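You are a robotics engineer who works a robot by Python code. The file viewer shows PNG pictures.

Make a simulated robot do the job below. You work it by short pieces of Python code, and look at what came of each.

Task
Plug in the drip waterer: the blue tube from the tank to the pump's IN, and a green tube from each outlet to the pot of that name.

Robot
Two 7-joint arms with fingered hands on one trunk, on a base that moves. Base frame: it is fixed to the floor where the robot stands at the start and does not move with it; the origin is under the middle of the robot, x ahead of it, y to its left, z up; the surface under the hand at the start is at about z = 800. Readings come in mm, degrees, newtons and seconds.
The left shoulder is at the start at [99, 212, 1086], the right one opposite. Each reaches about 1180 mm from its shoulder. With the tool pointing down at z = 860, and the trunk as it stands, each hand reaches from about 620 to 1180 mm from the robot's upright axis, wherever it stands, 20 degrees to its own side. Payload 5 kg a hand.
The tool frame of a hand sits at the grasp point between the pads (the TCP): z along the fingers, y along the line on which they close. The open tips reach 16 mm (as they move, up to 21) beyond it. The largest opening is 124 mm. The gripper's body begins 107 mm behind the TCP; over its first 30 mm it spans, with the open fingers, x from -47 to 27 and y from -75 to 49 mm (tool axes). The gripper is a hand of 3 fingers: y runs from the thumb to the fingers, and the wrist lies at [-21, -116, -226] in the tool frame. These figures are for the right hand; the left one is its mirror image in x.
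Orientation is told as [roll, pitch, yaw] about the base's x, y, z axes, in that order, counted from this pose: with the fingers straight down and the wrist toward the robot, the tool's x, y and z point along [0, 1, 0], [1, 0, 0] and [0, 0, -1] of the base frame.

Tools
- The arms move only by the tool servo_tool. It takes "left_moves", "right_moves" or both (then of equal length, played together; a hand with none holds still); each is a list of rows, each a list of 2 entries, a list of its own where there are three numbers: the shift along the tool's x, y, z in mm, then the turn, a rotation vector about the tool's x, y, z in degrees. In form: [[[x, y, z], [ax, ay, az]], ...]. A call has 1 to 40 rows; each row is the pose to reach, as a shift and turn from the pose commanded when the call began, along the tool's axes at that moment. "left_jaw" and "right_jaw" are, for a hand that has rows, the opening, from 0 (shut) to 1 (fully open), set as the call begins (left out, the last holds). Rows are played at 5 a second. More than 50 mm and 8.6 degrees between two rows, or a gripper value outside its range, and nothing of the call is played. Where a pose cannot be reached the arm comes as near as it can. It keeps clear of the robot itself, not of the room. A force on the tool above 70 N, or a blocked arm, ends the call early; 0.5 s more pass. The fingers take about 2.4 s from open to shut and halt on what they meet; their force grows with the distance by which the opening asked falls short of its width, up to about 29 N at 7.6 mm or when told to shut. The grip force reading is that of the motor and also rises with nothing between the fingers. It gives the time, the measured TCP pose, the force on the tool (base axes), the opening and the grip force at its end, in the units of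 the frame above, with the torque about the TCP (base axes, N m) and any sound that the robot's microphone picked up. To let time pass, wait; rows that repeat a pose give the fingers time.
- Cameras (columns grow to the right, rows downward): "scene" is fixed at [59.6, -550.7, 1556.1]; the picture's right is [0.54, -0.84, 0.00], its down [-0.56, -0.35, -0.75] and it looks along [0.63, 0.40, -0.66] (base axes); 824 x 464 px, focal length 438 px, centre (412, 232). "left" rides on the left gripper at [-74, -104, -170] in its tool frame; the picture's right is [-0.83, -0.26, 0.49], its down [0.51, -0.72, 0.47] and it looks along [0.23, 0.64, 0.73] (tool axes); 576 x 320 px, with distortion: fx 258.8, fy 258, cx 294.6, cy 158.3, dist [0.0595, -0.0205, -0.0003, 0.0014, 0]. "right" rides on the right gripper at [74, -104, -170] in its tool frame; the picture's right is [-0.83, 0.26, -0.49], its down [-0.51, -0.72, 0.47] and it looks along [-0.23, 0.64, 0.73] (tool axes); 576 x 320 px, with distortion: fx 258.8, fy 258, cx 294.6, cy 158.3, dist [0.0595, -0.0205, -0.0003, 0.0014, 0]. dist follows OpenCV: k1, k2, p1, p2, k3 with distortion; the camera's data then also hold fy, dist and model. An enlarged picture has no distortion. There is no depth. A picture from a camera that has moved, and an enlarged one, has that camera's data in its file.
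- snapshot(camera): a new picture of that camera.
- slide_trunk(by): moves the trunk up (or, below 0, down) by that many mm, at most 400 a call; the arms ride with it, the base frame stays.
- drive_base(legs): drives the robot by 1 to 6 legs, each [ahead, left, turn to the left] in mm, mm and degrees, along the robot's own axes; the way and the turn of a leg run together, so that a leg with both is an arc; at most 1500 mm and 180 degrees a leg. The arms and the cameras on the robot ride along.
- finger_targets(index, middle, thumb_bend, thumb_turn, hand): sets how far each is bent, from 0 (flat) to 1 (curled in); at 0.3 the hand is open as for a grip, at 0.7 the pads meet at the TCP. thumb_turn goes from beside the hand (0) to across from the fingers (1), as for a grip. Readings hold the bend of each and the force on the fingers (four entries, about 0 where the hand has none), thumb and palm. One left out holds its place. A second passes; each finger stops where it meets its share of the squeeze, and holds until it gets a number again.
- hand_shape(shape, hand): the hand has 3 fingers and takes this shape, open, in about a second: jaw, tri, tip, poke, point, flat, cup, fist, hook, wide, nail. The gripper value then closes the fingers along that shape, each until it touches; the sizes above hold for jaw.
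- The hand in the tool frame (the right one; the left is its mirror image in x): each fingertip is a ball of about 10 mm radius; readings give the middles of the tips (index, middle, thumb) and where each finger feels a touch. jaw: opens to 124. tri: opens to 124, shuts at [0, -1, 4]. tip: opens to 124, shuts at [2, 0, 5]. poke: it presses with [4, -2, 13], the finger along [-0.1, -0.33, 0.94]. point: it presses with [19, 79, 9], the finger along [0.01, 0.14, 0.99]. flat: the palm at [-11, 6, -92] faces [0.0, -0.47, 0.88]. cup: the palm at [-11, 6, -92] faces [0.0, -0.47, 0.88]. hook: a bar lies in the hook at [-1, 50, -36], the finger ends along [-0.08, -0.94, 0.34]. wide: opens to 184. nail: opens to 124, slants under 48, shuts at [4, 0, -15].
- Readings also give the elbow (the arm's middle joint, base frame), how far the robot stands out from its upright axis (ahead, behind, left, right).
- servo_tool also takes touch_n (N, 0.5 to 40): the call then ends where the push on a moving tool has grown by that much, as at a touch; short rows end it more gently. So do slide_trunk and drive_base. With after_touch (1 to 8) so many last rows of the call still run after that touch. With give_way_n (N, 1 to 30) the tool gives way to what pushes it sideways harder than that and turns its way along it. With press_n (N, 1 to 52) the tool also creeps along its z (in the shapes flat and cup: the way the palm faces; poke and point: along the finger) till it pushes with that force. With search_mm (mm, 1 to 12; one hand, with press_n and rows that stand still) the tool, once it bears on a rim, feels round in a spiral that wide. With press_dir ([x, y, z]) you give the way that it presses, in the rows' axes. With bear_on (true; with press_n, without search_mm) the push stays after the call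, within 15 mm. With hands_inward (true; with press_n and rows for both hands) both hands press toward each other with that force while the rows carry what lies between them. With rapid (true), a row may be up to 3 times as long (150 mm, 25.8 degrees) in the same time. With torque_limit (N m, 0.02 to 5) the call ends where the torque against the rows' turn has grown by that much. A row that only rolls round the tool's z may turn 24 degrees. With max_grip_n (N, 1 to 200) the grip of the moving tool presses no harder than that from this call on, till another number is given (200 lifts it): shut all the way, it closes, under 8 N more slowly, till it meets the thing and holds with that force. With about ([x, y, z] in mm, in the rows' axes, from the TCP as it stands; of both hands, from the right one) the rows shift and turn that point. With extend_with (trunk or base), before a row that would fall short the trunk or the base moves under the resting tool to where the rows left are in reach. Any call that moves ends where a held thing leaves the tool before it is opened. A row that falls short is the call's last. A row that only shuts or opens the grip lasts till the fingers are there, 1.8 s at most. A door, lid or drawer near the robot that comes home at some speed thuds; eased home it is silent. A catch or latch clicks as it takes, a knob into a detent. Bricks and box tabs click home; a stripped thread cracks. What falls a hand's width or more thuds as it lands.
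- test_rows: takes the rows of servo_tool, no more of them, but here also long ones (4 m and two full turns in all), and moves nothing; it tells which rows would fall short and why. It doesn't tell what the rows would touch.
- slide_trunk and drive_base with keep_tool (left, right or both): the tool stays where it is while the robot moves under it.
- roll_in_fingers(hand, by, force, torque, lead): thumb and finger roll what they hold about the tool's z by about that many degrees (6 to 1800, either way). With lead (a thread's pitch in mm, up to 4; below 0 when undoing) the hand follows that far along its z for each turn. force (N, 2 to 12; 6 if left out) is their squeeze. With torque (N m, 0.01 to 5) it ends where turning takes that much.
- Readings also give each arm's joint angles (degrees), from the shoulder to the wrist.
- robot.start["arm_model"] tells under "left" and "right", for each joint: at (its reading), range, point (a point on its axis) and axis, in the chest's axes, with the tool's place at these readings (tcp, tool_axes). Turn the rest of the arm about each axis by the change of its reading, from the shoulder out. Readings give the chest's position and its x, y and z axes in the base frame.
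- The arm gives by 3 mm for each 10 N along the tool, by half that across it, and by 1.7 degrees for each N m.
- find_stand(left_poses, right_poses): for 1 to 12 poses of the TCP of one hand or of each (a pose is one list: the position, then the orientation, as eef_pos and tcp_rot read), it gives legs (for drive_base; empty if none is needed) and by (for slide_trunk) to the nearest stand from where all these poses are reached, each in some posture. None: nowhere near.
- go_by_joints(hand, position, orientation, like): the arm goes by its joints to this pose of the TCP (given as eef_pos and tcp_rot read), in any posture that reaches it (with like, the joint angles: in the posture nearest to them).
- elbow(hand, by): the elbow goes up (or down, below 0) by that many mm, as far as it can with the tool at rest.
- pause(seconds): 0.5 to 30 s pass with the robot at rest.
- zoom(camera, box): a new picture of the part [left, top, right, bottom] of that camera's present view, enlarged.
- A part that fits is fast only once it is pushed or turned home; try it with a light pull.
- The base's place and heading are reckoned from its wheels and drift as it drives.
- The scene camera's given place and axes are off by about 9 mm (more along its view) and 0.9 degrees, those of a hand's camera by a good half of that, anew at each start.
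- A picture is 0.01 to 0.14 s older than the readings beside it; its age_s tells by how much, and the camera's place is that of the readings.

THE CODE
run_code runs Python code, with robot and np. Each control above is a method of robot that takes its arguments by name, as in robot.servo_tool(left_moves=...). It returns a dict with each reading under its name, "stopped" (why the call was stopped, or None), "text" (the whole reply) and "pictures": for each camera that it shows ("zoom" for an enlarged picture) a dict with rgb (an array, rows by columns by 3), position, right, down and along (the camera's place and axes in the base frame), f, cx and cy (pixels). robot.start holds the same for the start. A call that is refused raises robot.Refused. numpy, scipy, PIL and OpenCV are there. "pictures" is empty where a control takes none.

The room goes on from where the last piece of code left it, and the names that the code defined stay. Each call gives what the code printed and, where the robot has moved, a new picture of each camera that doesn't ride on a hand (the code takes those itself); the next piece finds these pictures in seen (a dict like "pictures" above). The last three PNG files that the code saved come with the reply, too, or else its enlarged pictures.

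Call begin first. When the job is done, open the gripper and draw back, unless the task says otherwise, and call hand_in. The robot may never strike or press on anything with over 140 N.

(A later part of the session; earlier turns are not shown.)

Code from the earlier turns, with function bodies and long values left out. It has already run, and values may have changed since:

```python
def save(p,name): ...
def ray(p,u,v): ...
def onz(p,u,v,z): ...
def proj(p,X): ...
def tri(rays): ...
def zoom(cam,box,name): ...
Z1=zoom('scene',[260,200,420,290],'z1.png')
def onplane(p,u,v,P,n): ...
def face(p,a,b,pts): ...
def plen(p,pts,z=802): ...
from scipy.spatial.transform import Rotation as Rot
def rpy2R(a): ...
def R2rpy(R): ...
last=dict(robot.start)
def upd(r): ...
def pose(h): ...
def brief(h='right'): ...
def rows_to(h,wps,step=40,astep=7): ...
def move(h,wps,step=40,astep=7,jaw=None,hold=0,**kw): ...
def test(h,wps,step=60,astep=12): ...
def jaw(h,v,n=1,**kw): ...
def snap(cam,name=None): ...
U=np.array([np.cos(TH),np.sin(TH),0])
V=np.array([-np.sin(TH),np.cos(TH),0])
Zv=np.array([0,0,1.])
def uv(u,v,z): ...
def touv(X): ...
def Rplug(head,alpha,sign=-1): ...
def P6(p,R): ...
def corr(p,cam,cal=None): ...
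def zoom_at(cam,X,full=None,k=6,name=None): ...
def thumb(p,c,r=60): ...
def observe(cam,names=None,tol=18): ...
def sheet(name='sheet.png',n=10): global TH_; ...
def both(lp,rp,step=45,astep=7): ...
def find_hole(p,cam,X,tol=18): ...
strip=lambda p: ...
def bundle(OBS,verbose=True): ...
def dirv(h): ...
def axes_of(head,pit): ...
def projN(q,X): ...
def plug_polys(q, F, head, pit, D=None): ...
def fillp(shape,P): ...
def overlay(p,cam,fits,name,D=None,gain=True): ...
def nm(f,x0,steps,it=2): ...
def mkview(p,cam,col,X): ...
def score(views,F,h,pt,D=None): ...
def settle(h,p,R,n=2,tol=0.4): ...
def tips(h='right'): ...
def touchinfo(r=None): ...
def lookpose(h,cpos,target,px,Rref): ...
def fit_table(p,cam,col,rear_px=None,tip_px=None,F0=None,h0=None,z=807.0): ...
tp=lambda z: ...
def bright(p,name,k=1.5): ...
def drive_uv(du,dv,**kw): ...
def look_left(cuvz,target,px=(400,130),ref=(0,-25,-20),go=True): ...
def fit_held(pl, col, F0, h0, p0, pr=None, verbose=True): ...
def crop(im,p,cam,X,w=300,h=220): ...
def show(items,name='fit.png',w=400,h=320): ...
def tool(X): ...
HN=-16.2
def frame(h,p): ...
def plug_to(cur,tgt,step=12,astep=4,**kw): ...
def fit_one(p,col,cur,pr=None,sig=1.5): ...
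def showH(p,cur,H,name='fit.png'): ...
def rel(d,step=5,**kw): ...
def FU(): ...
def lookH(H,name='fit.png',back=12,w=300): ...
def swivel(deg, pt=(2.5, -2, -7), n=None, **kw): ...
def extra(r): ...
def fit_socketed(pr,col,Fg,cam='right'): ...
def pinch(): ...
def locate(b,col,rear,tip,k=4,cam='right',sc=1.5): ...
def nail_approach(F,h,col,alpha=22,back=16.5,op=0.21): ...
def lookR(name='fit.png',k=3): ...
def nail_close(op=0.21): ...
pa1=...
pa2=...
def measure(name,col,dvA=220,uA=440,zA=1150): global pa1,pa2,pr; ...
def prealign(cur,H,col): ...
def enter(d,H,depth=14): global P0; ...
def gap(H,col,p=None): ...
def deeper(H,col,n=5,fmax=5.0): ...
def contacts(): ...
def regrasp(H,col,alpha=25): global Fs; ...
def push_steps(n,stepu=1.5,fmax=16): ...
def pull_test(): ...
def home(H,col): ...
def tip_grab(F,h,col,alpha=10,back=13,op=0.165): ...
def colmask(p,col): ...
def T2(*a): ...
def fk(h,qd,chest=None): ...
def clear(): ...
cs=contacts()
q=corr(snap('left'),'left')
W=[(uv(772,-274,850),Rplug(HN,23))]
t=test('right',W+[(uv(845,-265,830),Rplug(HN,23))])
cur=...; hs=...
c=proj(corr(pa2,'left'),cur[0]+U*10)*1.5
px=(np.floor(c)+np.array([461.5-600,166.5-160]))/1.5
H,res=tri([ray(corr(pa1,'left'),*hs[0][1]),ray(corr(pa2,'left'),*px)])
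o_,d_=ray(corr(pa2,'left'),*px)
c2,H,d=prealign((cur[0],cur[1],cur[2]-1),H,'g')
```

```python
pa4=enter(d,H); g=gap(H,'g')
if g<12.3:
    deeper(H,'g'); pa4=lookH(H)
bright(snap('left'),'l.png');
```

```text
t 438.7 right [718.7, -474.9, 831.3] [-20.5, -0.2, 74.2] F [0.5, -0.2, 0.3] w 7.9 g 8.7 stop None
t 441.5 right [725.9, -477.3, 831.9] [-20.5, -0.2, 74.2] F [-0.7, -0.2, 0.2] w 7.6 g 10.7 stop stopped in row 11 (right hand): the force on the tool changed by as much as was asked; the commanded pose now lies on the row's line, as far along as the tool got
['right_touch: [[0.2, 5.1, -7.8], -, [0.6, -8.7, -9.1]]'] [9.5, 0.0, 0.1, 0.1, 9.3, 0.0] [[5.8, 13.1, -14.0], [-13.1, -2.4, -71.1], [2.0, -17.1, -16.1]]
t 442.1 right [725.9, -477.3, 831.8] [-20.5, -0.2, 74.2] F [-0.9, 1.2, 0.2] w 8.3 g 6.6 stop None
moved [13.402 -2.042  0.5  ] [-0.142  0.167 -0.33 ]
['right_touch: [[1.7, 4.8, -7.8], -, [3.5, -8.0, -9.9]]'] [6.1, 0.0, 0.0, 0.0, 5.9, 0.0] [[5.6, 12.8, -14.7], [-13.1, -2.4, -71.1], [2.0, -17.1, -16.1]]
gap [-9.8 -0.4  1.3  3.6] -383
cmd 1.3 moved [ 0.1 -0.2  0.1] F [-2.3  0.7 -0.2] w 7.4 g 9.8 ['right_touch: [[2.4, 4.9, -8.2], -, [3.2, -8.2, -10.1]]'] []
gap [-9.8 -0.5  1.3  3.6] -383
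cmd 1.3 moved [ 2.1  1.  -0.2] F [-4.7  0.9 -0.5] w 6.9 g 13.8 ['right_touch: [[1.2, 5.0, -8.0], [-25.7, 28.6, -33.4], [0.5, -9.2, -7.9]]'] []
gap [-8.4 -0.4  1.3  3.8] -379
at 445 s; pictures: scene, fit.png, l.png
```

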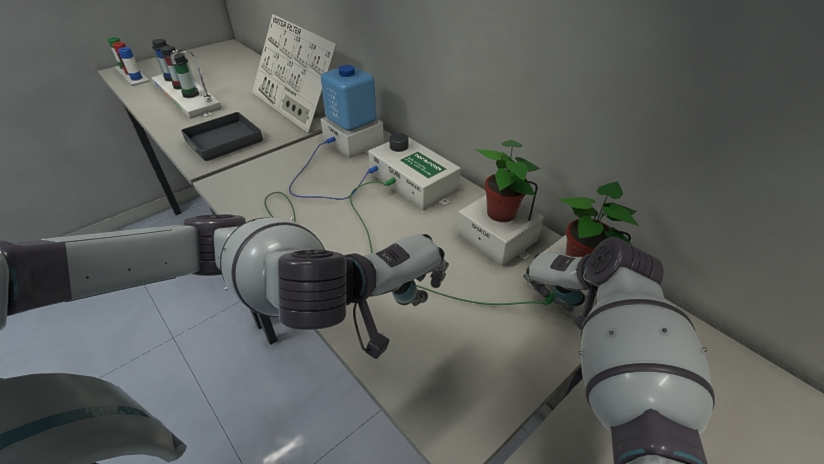

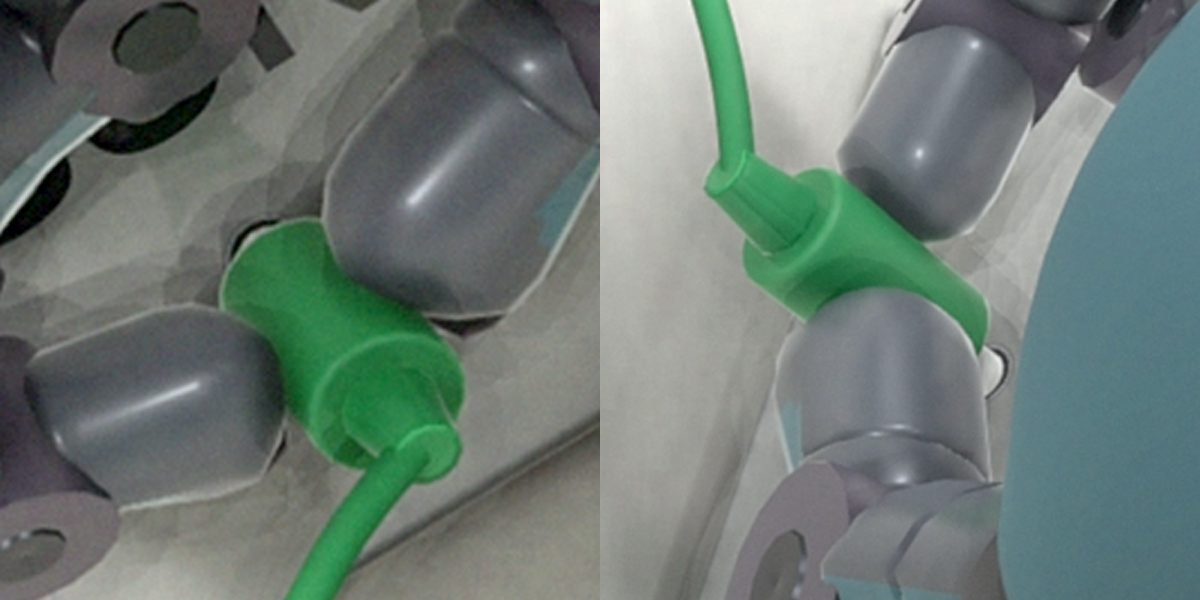

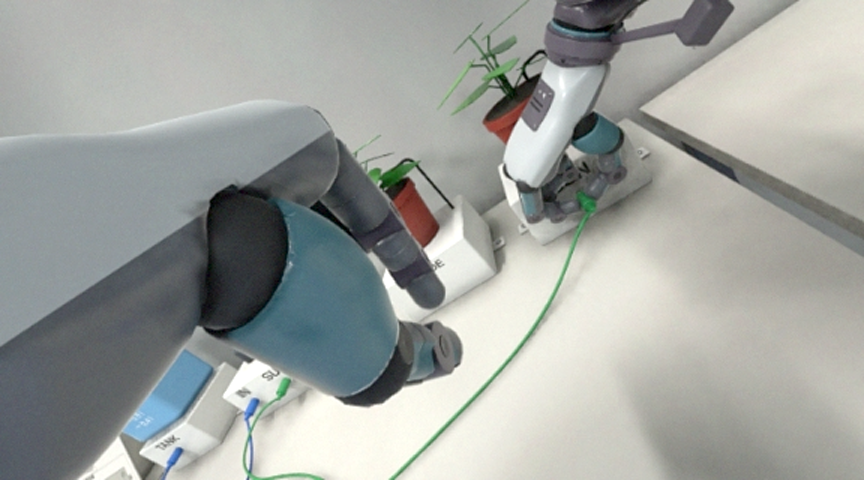

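```python
r=jaw('right',0.0,3,max_grip_n=8)
r=swivel(5); touchinfo(); print(FU())
r=jaw('right',0.0,3,max_grip_n=12)
deeper(H,'g',n=4,fmax=5)
g=gap(H,'g')
if g<8.0: pa4=regrasp(H,'g',alpha=28)
else: pa4=lookH(H)
```

```text
t 445.5 right [728.5, -477.2, 831.9] [-20.5, -0.1, 74.3] F [-3.2, 2.1, -1.0] w 7.0 g 8.0 stop None
t 447.1 right [729.9, -476.8, 831.7] [-25.5, -0.1, 74.5] F [0.1, -0.4, -0.6] w 8.0 g 3.8 stop None
['right_touch: [[2.5, 5.6, -9.0], -, [3.3, -8.5, -11.3]]'] [3.5, 0.0, 0.1, 0.0, 3.4, 0.1] [[6.1, 12.8, -14.7], [-12.4, -3.7, -67.1], [3.4, -17.5, -16.2]]
[-0.471  0.259  0.04 ]
t 447.8 right [729.6, -476.6, 831.5] [-25.5, -0.1, 74.5] F [-0.5, 1.0, -0.2] w 8.1 g 6.1 stop None
cmd 1.3 moved [ 0.3 -1.6  0.9] F [-3.4  0.1  0.2] w 7.0 g 12.0 ['right_touch: [[2.2, 4.9, -7.4], -, [1.3, -8.6, -8.5]]'] []
gap [-8.5 -0.6  1.1  5. ] -384
cmd 1.3 moved [0.3 0.2 0.2] F [-3.6 -0.3 -0.3] w 7.4 g 12.2 ['right_touch: [[2.1, 5.0, -8.5], -, [1.5, -8.5, -8.2]]'] []
gap [-7.9 -0.4  1.   4.9] -381
cmd 1.3 moved [ 0.6  0.6 -0.3] F [-6.8  0.1  1. ] w 7.5 g 12.2 ['right_touch: [[1.6, 4.4, -8.2], [-26.0, 30.1, -32.3], [2.0, -8.9, -7.7]]'] []
gap [-11.5  -0.2   1.    4.4] -388
gap [-11.3  -0.1   1.2   4.7] -387
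at 451 s; pictures: scene, fit.png
```

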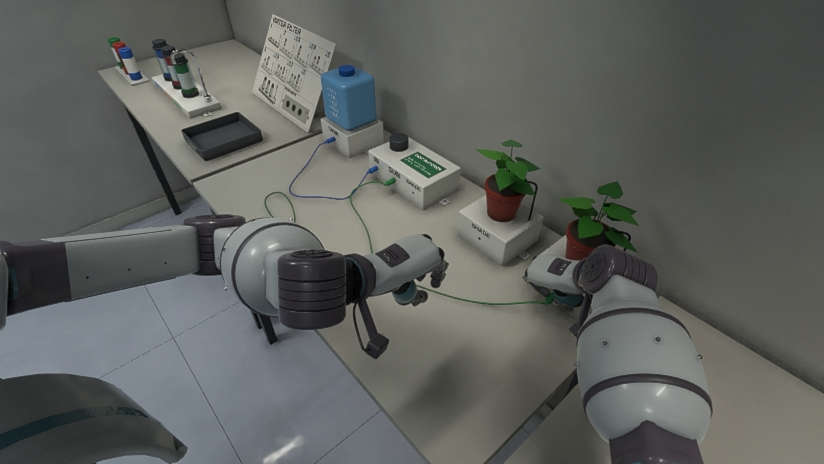

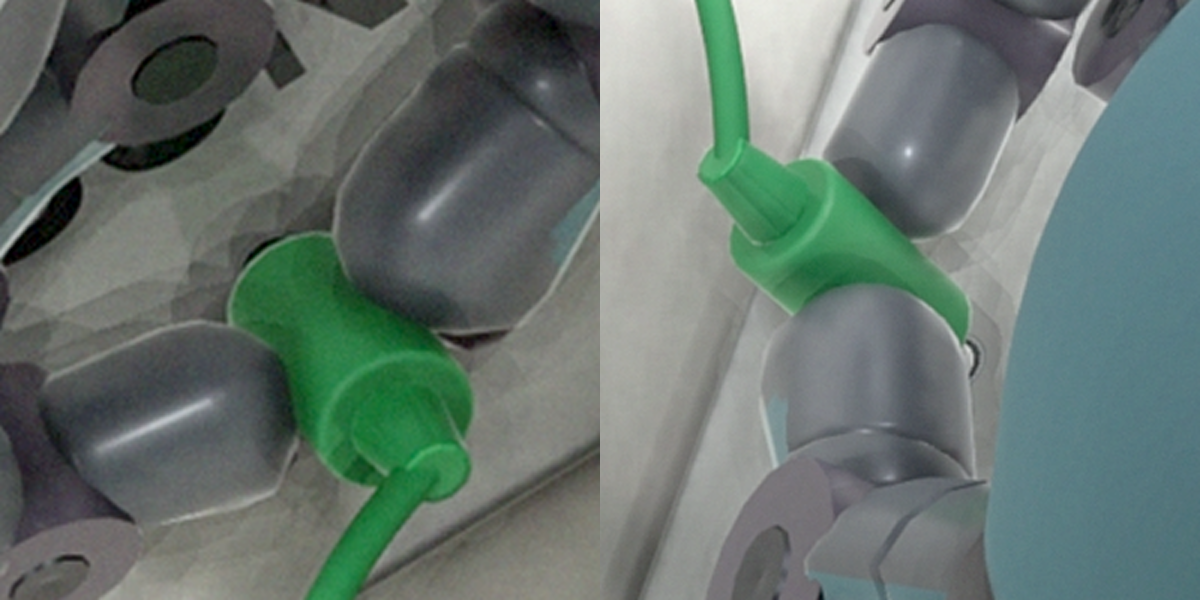

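```python
H=H-Zv*2.2
pa4=regrasp(H,'g',alpha=28); clear()
```

```text
t 451.8 right [730.4, -477.7, 832.5] [-25.5, -0.2, 74.6] F [-6.7, 3.6, 0.0] w 7.5 g 11.8 stop None
['right_touch: [[1.5, 4.7, -7.3], [-25.7, 28.7, -32.0], [1.3, -8.5, -7.6]]'] [11.9, 0.7, 0.1, 0.1, 10.8, 0.0] [[7.0, 12.8, -14.1], [-13.4, -3.4, -70.7], [4.2, -16.4, -15.3]]
axis pt [ 830.229 -256.941  837.815]
t 455.1 right [729.9, -477.5, 832.6] [-25.6, -0.3, 74.6] F [-0.9, -0.1, -0.6] w 22.5 g 0.0 stop None
[]
gap [-2.3 -0.5  0.6  5.1] -414
F uv [ 835.596 -258.298  837.815] [-10.632  -1.357   0.444   2.822] -425.4682296551375
t 456.1 right [714.4, -474.6, 873.4] [-25.6, -0.2, 74.6] F [-0.2, -0.3, 0.2] w 22.5 g 0.0 stop None
t 459.9 right [714.9, -474.5, 873.0] [-25.4, -0.3, 74.6] F [0.2, 0.2, -0.7] w 26.2 g 0.0 stop None
t 460.8 right [706.4, -473.1, 853.6] [-27.8, 0.1, 73.8] F [-0.5, -0.4, -0.5] w 27.0 g 0.1 stop None
t 462.4 right [715.0, -474.7, 841.1] [-28.1, 0.3, 73.9] F [0.2, -1.0, 0.2] w 27.0 g 0.1 stop None
[] [0.0, 0.1, 0.1, 0.0, 0.1, 0.0] [[2.6, 22.9, 4.3], [-12.8, -4.0, -55.9], [-0.5, -25.1, 4.3]]
[[ 818.739 -233.5    835.962]
 [ 804.015 -260.109  896.46 ]
 [ 821.557 -281.487  837.674]]
t 465.0 right [715.0, -475.2, 841.2] [-28.1, 0.3, 73.9] F [0.5, -1.7, -0.8] w 13.0 g 5.8 stop None
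['right_touch: [[1.2, 9.8, 3.3], -, [0.1, -6.3, 3.1]]'] [4.8, 0.0, 0.1, 0.1, 5.4, 0.1] [[2.3, 16.0, 5.1], [-13.2, -2.6, -70.1], [0.6, -14.0, 3.1]]
[ 0.376 -0.182 -0.07 ]
gap [-1.7 -0.  -1.8  4.5] -409
axis distance to cartridge top 186 elbow [ 375. -631. 1057.] wrist [ 734. -371. 1051.]
at 465 s; pictures: scene, fit.png
```

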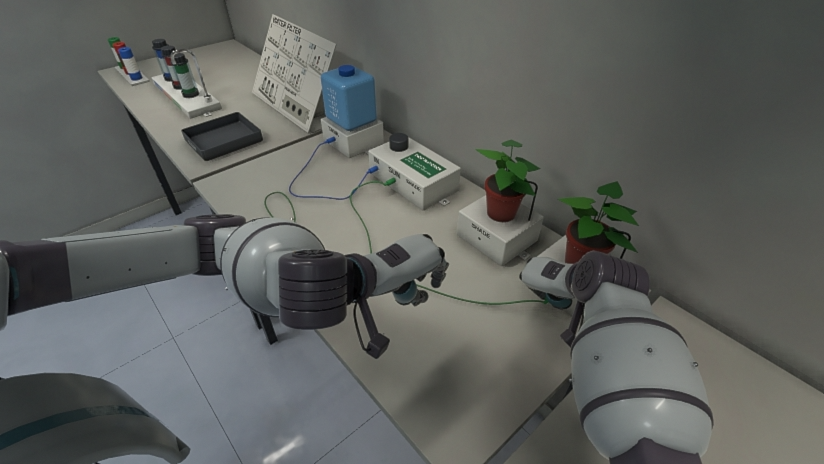

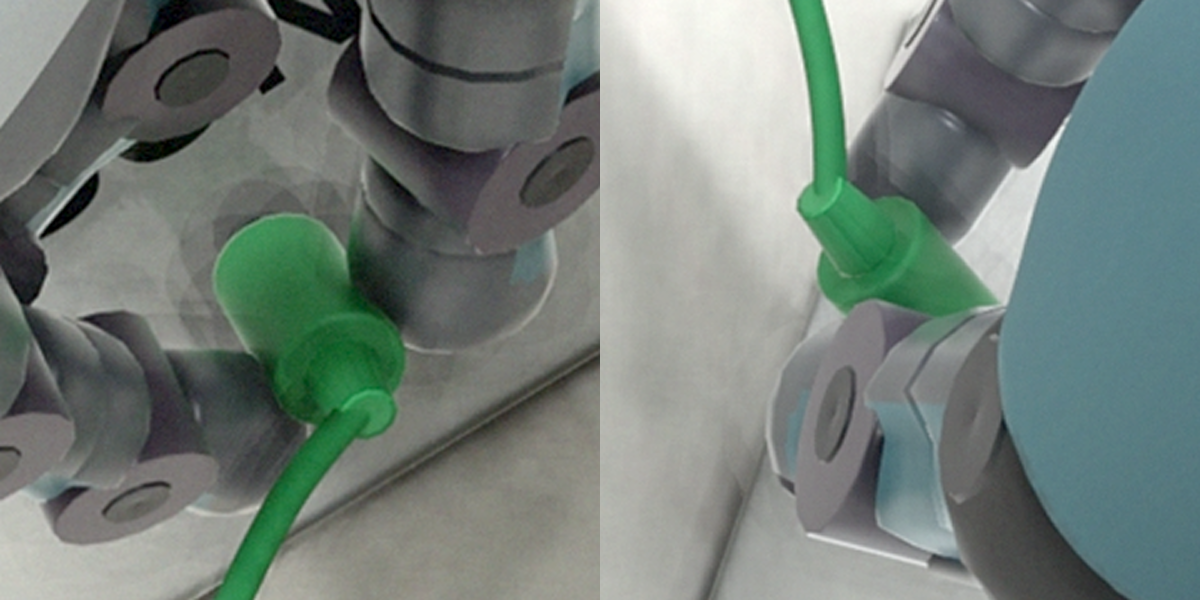

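```python
ok,pa4=home(H,'g'); print(ok)
```

```text
t 466.3 right [714.7, -475.1, 840.9] [-28.0, 0.4, 73.7] F [-0.6, -2.2, 0.0] w 9.6 g 30.0 stop None
['right_touch: [[1.4, 9.1, 4.1], -, [0.1, -6.3, 2.8]]'] [26.2, 0.0, 0.1, 0.0, 27.0, 0.0] [[3.0, 14.9, 5.1], [-11.7, -2.8, -69.9], [0.0, -12.7, 3.2]]
[ 0.702 -0.91   0.18 ]
cmd 1.5 moved [ 0.3  0.1 -0.1] F [-2.8 -1.5 -0.1] w 9.6 g 29.5 ['right_touch: [[1.8, 8.8, 4.4], -, [-0.2, -6.1, 4.0]]'] []
cmd 3.0 moved [ 1.9 -0.7 -0.6] F [-5.5 -1.1  0.2] w 9.6 g 29.3 ['right_touch: [[2.5, 9.2, 4.2], -, [-0.6, -6.3, 2.9]]'] []
cmd 4.5 moved [ 2.1 -0.5 -0.6] F [-6.6 -1.6  0.4] w 9.6 g 29.0 ['right_touch: [[1.8, 8.8, 4.5], -, [0.2, -5.8, 2.8]]'] []
cmd 6.0 moved [ 2.8 -0.3 -0.1] F [-8.8 -1.1  0.2] w 9.6 g 29.0 ['right_touch: [[1.7, 9.9, 3.9], -, [0.3, -5.8, 3.2]]'] []
cmd 7.5 moved [4.1 0.  0.5] F [-11.3  -1.4   0.4] w 9.6 g 28.6 ['right_touch: [[2.0, 9.0, 3.4], -, [0.9, -5.5, 3.4]]'] []
cmd 9.0 moved [ 4.6 -0.3  0.7] F [-12.1  -0.   -0.1] w 9.6 g 29.4 ['right_touch: [[1.8, 9.3, 3.7], -, [0.8, -5.9, 2.6]]'] []
cmd 10.5 moved [ 7.4 -0.7  0.1] F [-9.1 -0.4 -0.2] w 9.6 g 28.8 ['right_touch: [[2.6, 9.2, 3.5], -, [0.5, -5.4, 3.1]]'] ['heard: snap']
cmd 12.0 moved [ 7.8 -0.9  0.9] F [-9.9 -0.2  0.3] w 9.6 g 29.0 ['right_touch: [[2.0, 9.0, 4.1], -, [0.7, -5.8, 2.6]]'] []
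cmd 13.5 moved [ 8.3 -0.8  1.2] F [-14.6  -0.6   0. ] w 9.6 g 29.1 ['right_touch: [[2.0, 8.7, 4.7], -, [1.3, -6.5, 3.0]]'] []
gap [ 1.2  1.2 -0.5  3.6] -398
pull moved [-0.5 -0.1 -0.2] F [-8.1 -0.3  0.6]
pull moved [-1.  -0.2 -0.2] F [-2.7 -0.7  0.3]
pull moved [-1.5 -1.  -0.1] F [ 1.5 -0.2  0.2]
pull moved [-1.8 -1.3 -0.2] F [3.3 0.2 0.2]
t 481.5 right [721.0, -479.0, 842.1] [-28.2, 0.0, 73.7] F [-2.5, 0.5, 0.4] w 9.5 g 28.8 stop None
[-1.533 -0.102  0.44 ]
t 483.9 right [722.7, -479.3, 841.9] [-28.2, 0.0, 73.8] F [-0.5, 1.1, -0.1] w 33.7 g 0.1 stop None
[]
gap [3.8 0.2 1.  3.2] -394
True
at 484 s; pictures: scene, fit.png
```

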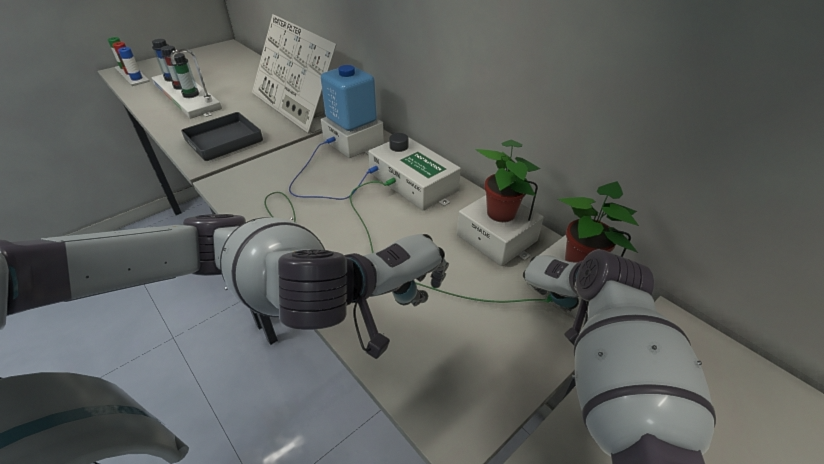

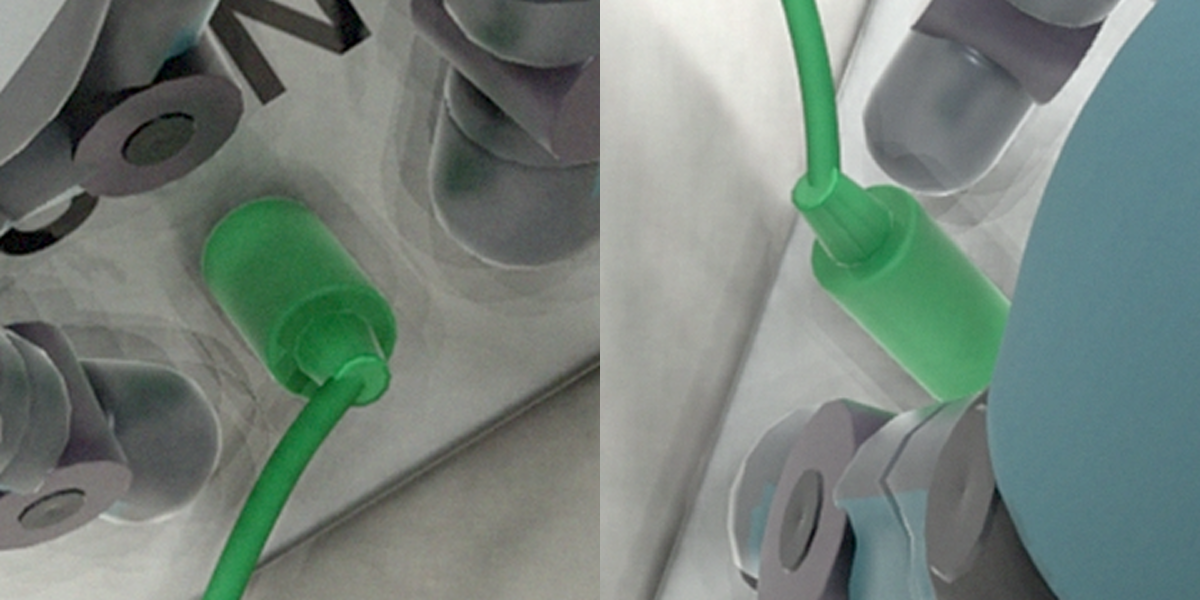

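```python
P,R=pose('right')
move('right',[(P-R[:,2]*20+Zv*20,None),(P-R[:,2]*50+Zv*20-U*30,None),(uv(680,-270,980),Rplug(-40,25))],step=15,astep=5); clear()
look_left((300,130,1200),uv(700,-100,850),px=(420,130),ref=(0,-23,-48))
move('right',[(uv(640,-300,1000),Rplug(-105,20))],step=30,astep=7); clear()
q=corr(Z1,'scene'); gs={}
for n,pts in dict(gs1=[(74,183),(95,246)],gs2=[(153,157),(177,219)]).items():
    A,B=[onz(q,*k,807) for k in pts]; h0=np.degrees(np.arctan2(*(B-A)[[1,0]])); gs[n]=((A+B)/2+dirv(h0)*11,h0); print(n,touv(gs[n][0]),h0)
r=drive_uv(-80,560)
for n,(F,h) in gs.items():
    test('right',[(F+dirv(h)*30+Zv*80,Rplug(h,20)),(F+Zv*0-dirv(h)*20,Rplug(h,22))])
```

```text
t 487.6 right [578.8, -449.7, 980.6] [-25.0, 0.2, 49.9] F [0.8, -0.9, -0.4] w 33.7 g 0.1 stop None
axis distance to cartridge top 353 elbow [ 306. -698. 1136.] wrist [ 565. -344. 1195.]
left tcp uv [ 480.224  157.81  1088.859] [  8.708 -20.425 -40.638]
t 490.7 left [506.0, 18.2, 1089.9] [8.7, -20.7, -40.5] F [0.4, -0.1, -0.2] w 11.1 g 0.1 stop None
t 493.2 right [531.1, -467.0, 999.8] [-19.7, -0.3, -15.1] F [-0.3, -0.9, 0.2] w 33.7 g 0.0 stop None
axis distance to cartridge top 352 elbow [ 371. -650. 1111.] wrist [ 522. -248. 1219.]
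gs1 [488.831 292.942 807.   ] -123.07421723811701
gs2 [527.684 284.136 807.   ] -122.74941817654245
base [-155.112  448.951] -0.2 None
every row is in reach
right fingertips at the last pose, as now bent (base frame): [[584.0, 148.0, 802.0], [564.0, 173.0, 865.0], [539.0, 175.0, 805.0]]
every row is in reach
right fingertips at the last pose, as now bent (base frame): [[619.0, 129.0, 802.0], [599.0, 153.0, 865.0], [574.0, 156.0, 805.0]]
at 499 s; pictures: scene
```

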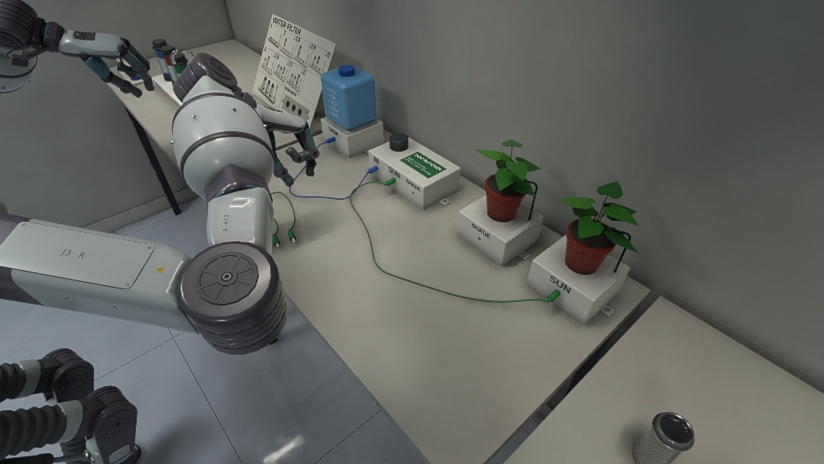

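```python
F,h=gs['gs1']
move('right',[(F+dirv(h)*35+U*15+Zv*85,Rplug(h,15))],step=30,astep=6)
b=snap('right'); bright(b,'r.png')
pz=zoom_at('right',F,b,k=3); F1,h1,s=fit_table(pz,'right','g',F0=F,h0=h); print(touv(F1),h1,s)
overlay(pz,'right',[(F1,h1,0)],'z1.png')
if s<-450: F1,h1=tip_grab(F1,h1,'g')
```

```text
t 500.0 right [545.7, 111.8, 892.5] [-14.8, -0.1, -32.9] F [-0.3, 0.7, 0.1] w 33.7 g 0.0 stop None
[482.222 300.9   807.   ] -120.63631347188496 -603.0818671700673
t 501.4 right [546.0, 111.8, 892.8] [-15.0, 0.0, -32.8] F [0.4, -0.2, 0.0] w 18.0 g 0.1 stop None
t 502.6 right [539.4, 138.7, 849.8] [-9.9, 0.2, -30.7] F [-1.0, -0.3, -0.2] w 18.0 g 0.1 stop None
F uv [482.577 299.305 807.   ] head -121.1 score -513
t 504.1 right [553.2, 163.6, 825.5] [-10.1, -3.4, -31.2] F [-0.2, 0.5, 0.0] w 18.0 g 0.1 stop None
t 505.9 right [552.2, 164.2, 819.0] [-10.0, -3.3, -31.2] F [0.6, 0.6, 0.9] w 18.0 g 0.1 stop stopped in row 6 (right hand): the force on the tool changed by as much as was asked; the commanded pose now lies on the row's line, as far along as the tool got
[] [0.0, 0.0, 0.1, 0.1, 0.2, 0.1] [[2.6, 20.0, 4.9], [-13.1, -4.6, -57.3], [-0.4, -20.8, 2.7]]
[[504.486 308.144 814.883]
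 [476.    310.952 877.342]
 [464.327 316.242 815.217]]
at 506 s; pictures: scene, r.png, z1.png, fit.png
```

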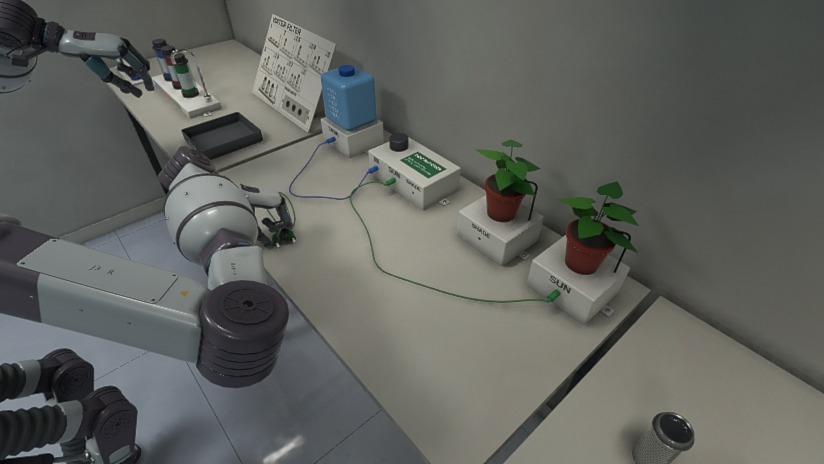

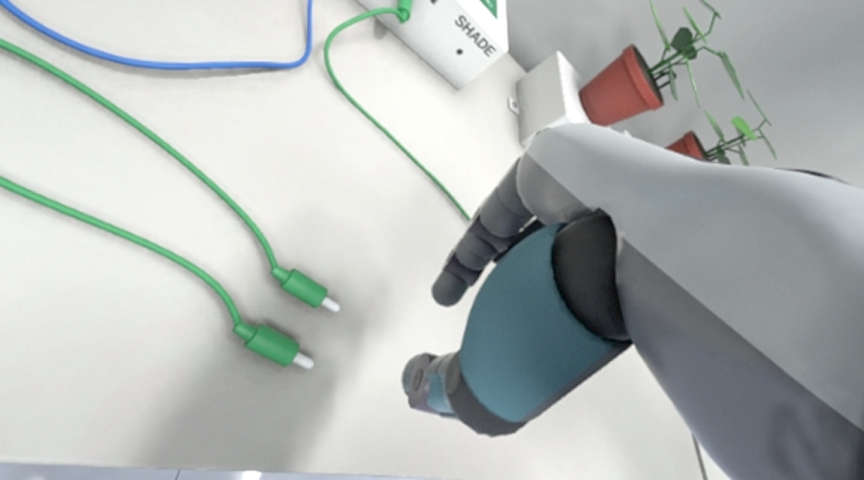

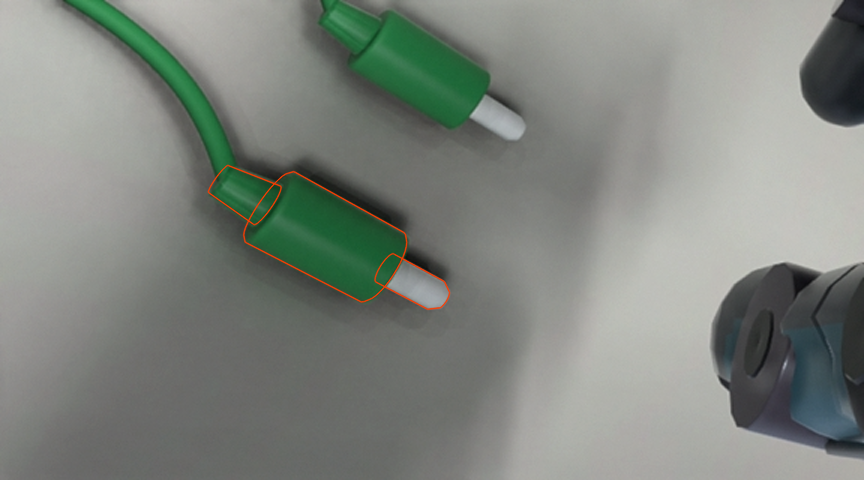

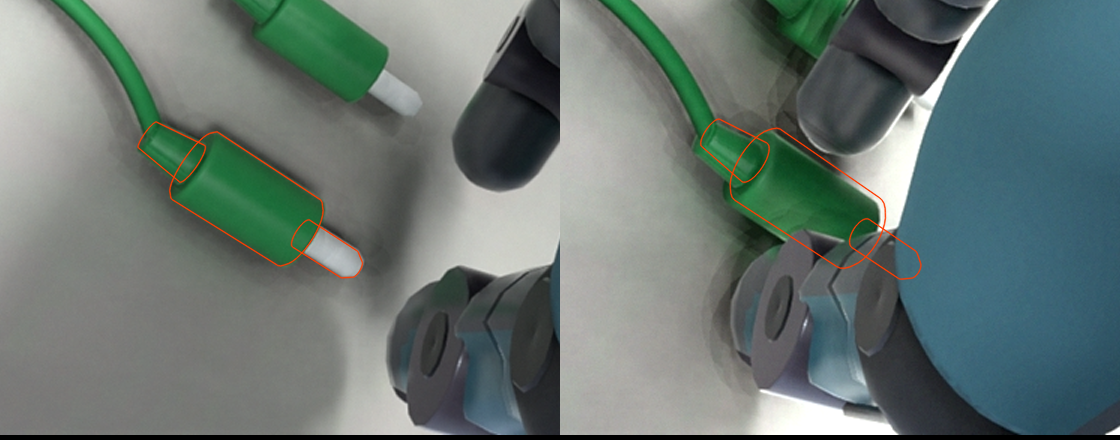

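```python
P,R=pose('right'); r=jaw('right',0.165,4,press_n=1.5,press_dir=(R.T@-Zv).tolist()); print(np.array([touv(t) for t in tips()]))
r=jaw('right',0.0,8,max_grip_n=5); touchinfo()
r=rel(Zv*2.5,hold=1); touchinfo()
P,R=pose('right')
r=move('right',[(P-V*70,None),(P-V*170+U*35,Rot.from_euler('z',18,degrees=True).as_matrix()@R)],step=12,astep=4); touchinfo(); print(np.array([touv(t) for t in tips()]))
r=rel(-Zv*1.5)
r=jaw('right',0.2,5)
F,h=gs['gs2']
P,R=pose('right'); move('right',[(P+Zv*60,None),(F+dirv(h)*45+Zv*85,Rplug(h,20))],step=25)
b=snap('right'); bright(b,'r.png');
```

```text
t 507.2 right [552.7, 163.2, 817.8] [-10.0, -3.3, -31.2] F [-0.9, 0.0, 1.2] w 21.5 g 0.1 stop None
[[505.245 307.323 813.683]
 [476.759 310.131 876.142]
 [464.952 316.122 814.191]]
t 509.6 right [552.7, 163.3, 818.0] [-10.0, -3.4, -31.2] F [-0.1, -0.2, -0.3] w 7.7 g 4.8 stop None
['right_touch: [[3.0, 6.2, 6.9], -, [1.0, -7.1, 6.3]]'] [4.9, 0.0, 0.1, 0.0, 4.9, 0.1] [[2.6, 12.6, 5.3], [-13.2, -4.2, -67.6], [0.2, -15.6, 3.0]]
t 510.2 right [551.7, 164.8, 821.0] [-10.0, -3.4, -31.2] F [-1.5, -0.1, 0.1] w 7.7 g 5.2 stop None
['right_touch: [[3.0, 6.0, 6.1], -, [0.8, -6.8, 6.9]]'] [5.0, 0.0, 0.0, 0.0, 4.7, 0.0] [[2.6, 12.6, 5.3], [-13.2, -4.2, -67.6], [0.2, -15.6, 3.0]]
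t 513.6 right [539.1, -8.3, 821.6] [-10.2, -3.2, -13.2] F [-0.4, 0.5, 1.9] w 9.7 g 5.2 stop None
['right_touch: [[3.1, 4.4, 9.3], -, [2.2, -6.0, 6.9]]'] [2.6, 0.0, 0.0, 0.0, 2.7, 0.0] [[2.1, 10.5, 4.4], [-13.0, -3.8, -69.8], [0.9, -13.0, 0.9]]
[[530.674 144.282 817.491]
 [512.286 141.594 892.276]
 [507.068 142.483 819.831]]
t 514.4 right [539.2, -7.9, 822.0] [-10.3, -3.4, -13.2] F [-1.3, 0.8, 6.5] w 6.7 g 5.1 stop None
t 517.7 right [538.4, -8.7, 823.4] [-10.4, -3.2, -13.4] F [0.2, -0.1, 1.2] w 25.1 g 0.0 stop None
t 519.6 right [560.9, 88.9, 888.3] [-19.5, -0.1, -32.8] F [0.0, 0.4, -0.7] w 25.0 g 0.0 stop None
at 520 s; pictures: scene, r.png
```

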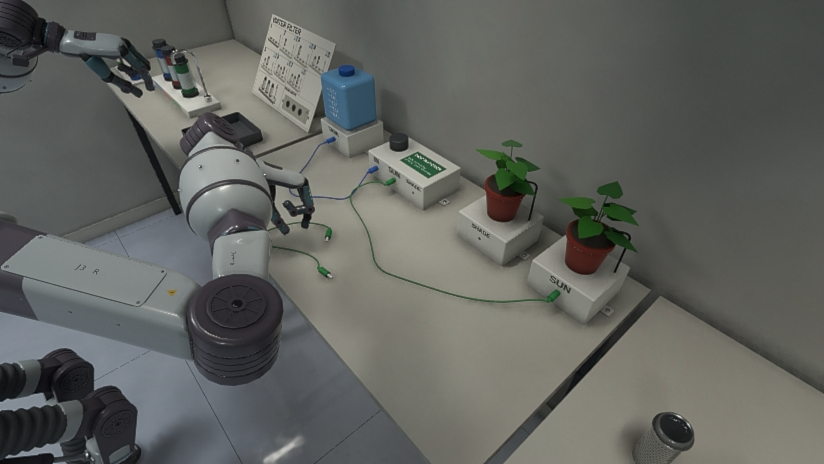

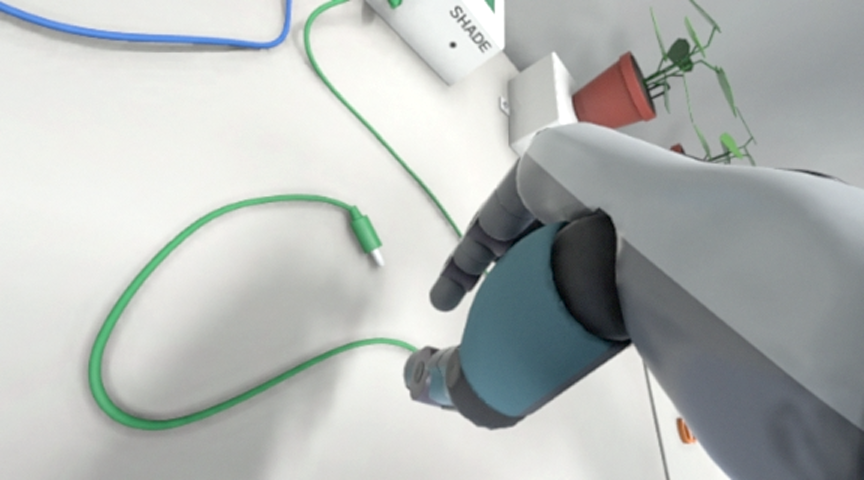

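```python
F2,h2,p2=locate(b,'g',(355,208),(381,266))
t=test('right',[(F2+dirv(h2)*30+Zv*60,Rplug(h2,23)),(F2-Zv*8-dirv(h2)*10,Rplug(h2,23))])
if 'every row' in t['text']: F2,h2=nail_approach(F2,h2,'g',alpha=23,back=17.5)
```

```text
F uv [587.611 237.041 807.   ] head -149.5 score -470
every row is in reach
right fingertips at the last pose, as now bent (base frame): [[650.0, 48.0, 793.0], [646.0, 76.0, 856.0], [626.0, 87.0, 795.0]]
t 523.3 right [560.8, 88.9, 888.2] [-19.5, -0.1, -32.8] F [0.1, 0.2, 0.6] w 26.7 g 0.0 stop None
t 525.4 right [620.2, 55.8, 832.7] [-23.2, -0.1, -59.3] F [-0.8, -0.1, -0.2] w 26.7 g 0.1 stop None
F uv [588.426 237.684 807.   ] head -150.3 score -507
t 526.7 right [636.3, 67.5, 804.8] [-23.3, 0.0, -60.3] F [0.0, 0.6, 0.3] w 26.7 g 0.1 stop None
t 528.6 right [636.0, 68.2, 799.4] [-23.1, -0.1, -60.3] F [1.2, -0.1, 1.4] w 25.9 g 0.2 stop stopped in row 7 (right hand): the force on the tool changed by as much as was asked; the commanded pose now lies on the row's line, as far along as the tool got
['right_touch: [[8.5, 17.0, -3.6], -, -]'] [2.3, 0.0, 0.0, 0.0, 0.0, 0.0] [[4.6, 23.1, -13.8], [-13.0, -3.8, -57.5], [3.0, -23.9, -16.2]]
[[615.007 233.795 810.329]
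 [596.296 253.259 857.383]
 [580.883 266.125 813.082]]
at 529 s; pictures: scene, fit.png
```

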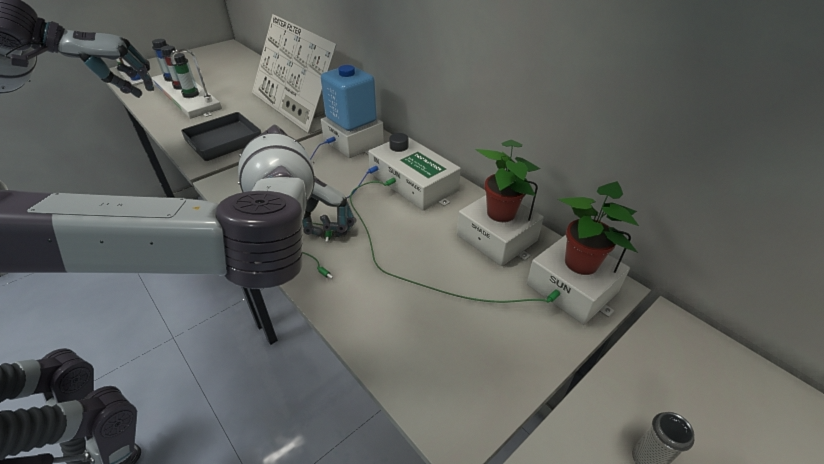

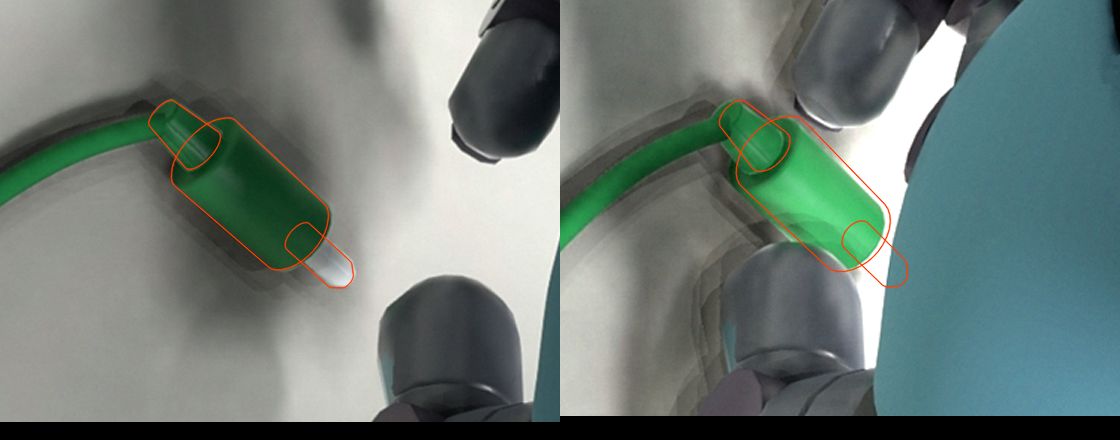

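```python
nail_close()
cs=contacts(); print(cs)
if last['right_width']>4 and len(cs)>=2:
    P,R=pose('right')
    W=[(P+Zv*35,None),(uv(650,220,870),Rplug(-90,23)),(uv(700,200,870),Rplug(-40,23))]
    t=test('right',W)
    if 'every row' in t['text']:
        r=move('right',W,step=14,astep=4); touchinfo(r); clear()
        r=drive_uv(80,-260,keep_tool='right'); touchinfo(r); brief(); clear()
        bright(snap('left'),'l.png'); bright(snap('right'),'r.png')
```

```text
t 529.9 right [635.8, 68.5, 799.2] [-23.1, 0.2, -60.3] F [-1.1, 0.3, 3.2] w 26.4 g 0.1 stop None
['right_touch: [[8.3, 18.4, -4.7], -, -]'] [2.5, 0.0, 0.1, 0.0, 0.1, 0.1] [[5.0, 23.3, -15.0], [-13.0, -3.8, -57.5], [3.0, -23.9, -16.2]]
t 532.7 right [638.4, 68.0, 799.5] [-23.1, 0.4, -60.4] F [0.1, -1.2, 2.8] w 8.2 g 5.0 stop None
['right_touch: [[5.9, 5.9, -9.5], -, [2.2, -8.0, -12.3]]'] [6.8, 0.0, 0.0, 0.0, 4.6, 0.0] [[6.0, 13.2, -14.8], [-13.1, -4.3, -67.6], [3.3, -16.8, -16.0]]
t 533.6 right [636.8, 67.4, 806.3] [-23.2, 0.4, -60.4] F [0.7, 0.0, -0.5] w 8.1 g 2.9 stop None
['right_touch: [[5.4, 5.9, -12.3], -, [3.8, -8.3, -13.4]]'] [2.9, 0.0, 0.1, 0.1, 2.8, 0.1] [[5.7, 13.0, -14.0], [-12.9, -3.6, -66.1], [3.3, -16.8, -16.0]]
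t 534.9 right [636.8, 67.5, 806.4] [-23.2, 0.4, -60.4] F [0.2, 0.4, 0.3] w 6.8 g 4.4 stop None
['right_touch: [[6.3, 5.3, -12.2], -, [2.5, -8.7, -11.5]]'] [4.0, 0.0, 0.0, 0.1, 4.0, 0.0] [[5.7, 13.0, -14.0], [-12.3, -3.8, -67.5], [3.3, -16.8, -16.0]]
t 536.2 right [636.8, 67.4, 806.4] [-23.2, 0.4, -60.4] F [-0.2, -0.7, 0.6] w 6.3 g 9.9 stop None
['right_touch: [[2.9, 4.9, -8.9], -, [1.3, -8.3, -8.7]]'] [8.2, 0.0, 0.1, 0.0, 8.2, 0.0] [[6.2, 11.8, -13.7], [-12.5, -3.2, -69.4], [3.3, -16.8, -16.0]]
[array([ 2.9,  4.9, -8.9]), array([ 1.3, -8.3, -8.7])]
every row is in reach
right fingertips at the last pose, as now bent (base frame): [[727.0, 13.0, 881.0], [713.0, 6.0, 940.0], [710.0, -10.0, 884.0]]
t 543.1 right [727.7, -3.1, 870.3] [-23.2, -0.2, 50.1] F [-0.9, -0.1, 0.0] w 6.2 g 9.2 stop None
['right_touch: [[2.0, 4.8, -8.1], -, [2.0, -9.1, -8.9]]'] [10.7, 0.1, 0.1, 0.1, 10.9, 0.0] [[6.2, 11.8, -13.7], [-12.3, -2.4, -71.0], [3.8, -17.5, -15.6]]
axis distance to cartridge top 633 elbow [ 238. -132. 1174.] wrist [ 589.  123. 1085.]
base [-81.725 193.482] -0.1 None
['right_touch: [[0.9, 5.0, -8.2], -, [1.7, -9.0, -10.3]]'] [9.4, 0.0, 0.0, 0.1, 9.6, 0.0] [[6.2, 11.8, -13.7], [-12.3, -2.4, -71.0], [3.1, -16.7, -15.7]]
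t 549.4 right [726.4, -3.5, 869.3] [-23.3, -0.1, 50.0] F [-0.6, 0.1, -0.5] w 6.2 g 9.5 stop None
axis distance to cartridge top 458 elbow [ 434. -287. 1168.] wrist [ 588.  121. 1087.]
at 550 s; pictures: scene, fit.png, l.png, r.png
```

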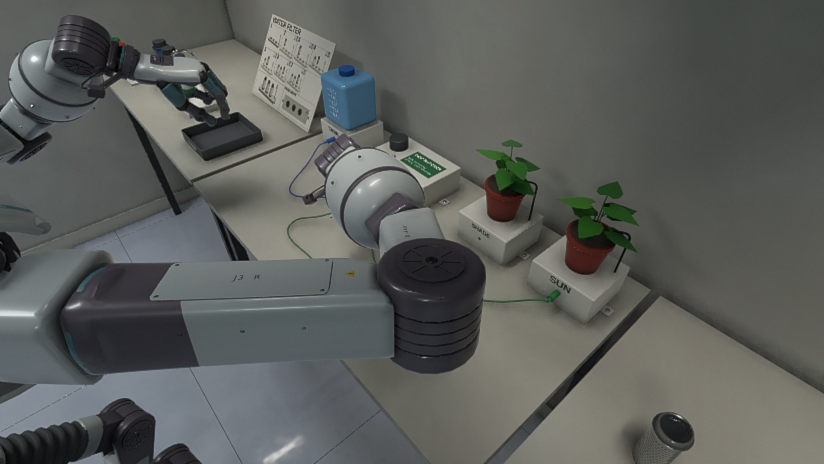

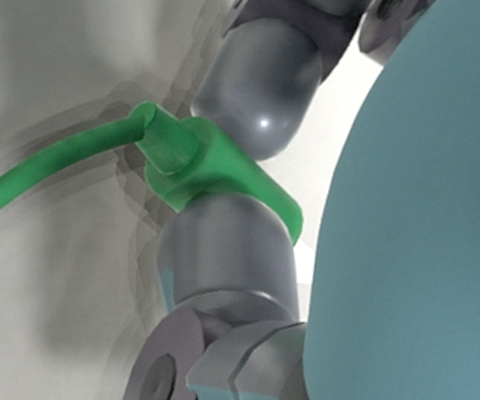

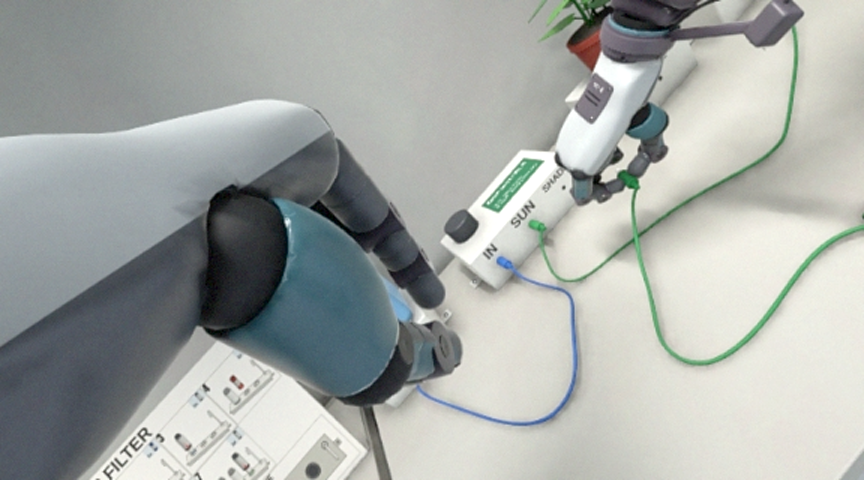

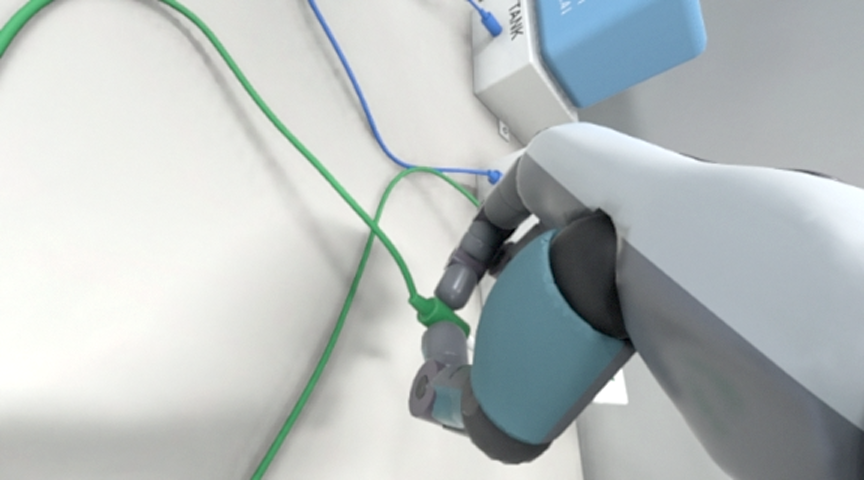

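```python
W=[(uv(770,195,850),Rplug(HN,22))]
t=test('right',W+[(uv(845,203,830),Rplug(HN,21))])
if 'every row' in t['text']:
    r=move('right',W,step=14,astep=4); touchinfo(r); clear()
    cur,H,hs=measure('SHADE','g')
    bright(snap('left'),'l.png')
```

```text
every row is in reach
right fingertips at the last pose, as now bent (base frame): [[861.0, -26.0, 843.0], [854.0, -39.0, 902.0], [855.0, -54.0, 846.0]]
t 551.2 right [793.6, -27.0, 850.5] [-21.8, -0.1, 73.9] F [0.5, -0.2, -0.5] w 5.5 g 9.0 stop None
['right_touch: [[3.0, 6.4, -7.4], -, [0.7, -8.2, -9.0]]'] [14.8, 0.0, 0.1, 0.1, 15.6, 0.0] [[7.9, 11.8, -13.8], [-12.3, -2.4, -71.0], [1.5, -15.4, -14.8]]
axis distance to cartridge top 460 elbow [ 449. -268. 1171.] wrist [ 706.   78. 1068.]
left tcp uv [ 622.142  430.841 1039.035] [  5.572 -22.286 -42.75 ]
t 553.0 left [717.2, 241.6, 1039.3] [5.6, -22.0, -42.7] F [1.1, 0.3, 0.2] w 11.1 g 0.1 stop None
left tcp uv [558.152 306.216 985.374] [  5.67  -24.502 -13.759]
t 555.1 left [621.9, 136.4, 987.1] [5.7, -24.7, -14.1] F [-1.0, -0.5, -0.5] w 11.1 g 0.0 stop None
F uv [779.234 192.157 858.7  ] head -16.0 pitch 4.9 score -950 right off [-3.623  2.457 -1.953]
[(np.float64(2.3494202134346374), array([181.466, 195.599]), np.float64(47.05231162895831), np.float64(7.9442946194414965)), (np.float64(6.8749224985976625), array([227.983, 156.608]), np.float64(46.303711537962165), np.float64(8.239262218827012))]
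F in tool [-11.754  -3.543  -3.574] dir in tool [-0.957  0.003  0.292]
hole uv [846.142 205.512 839.878] [1.2783399887339904, 1.2783399887339806] prior [853.983 199.993 837.766]
at 555 s; pictures: scene, fit.png, l.png
```

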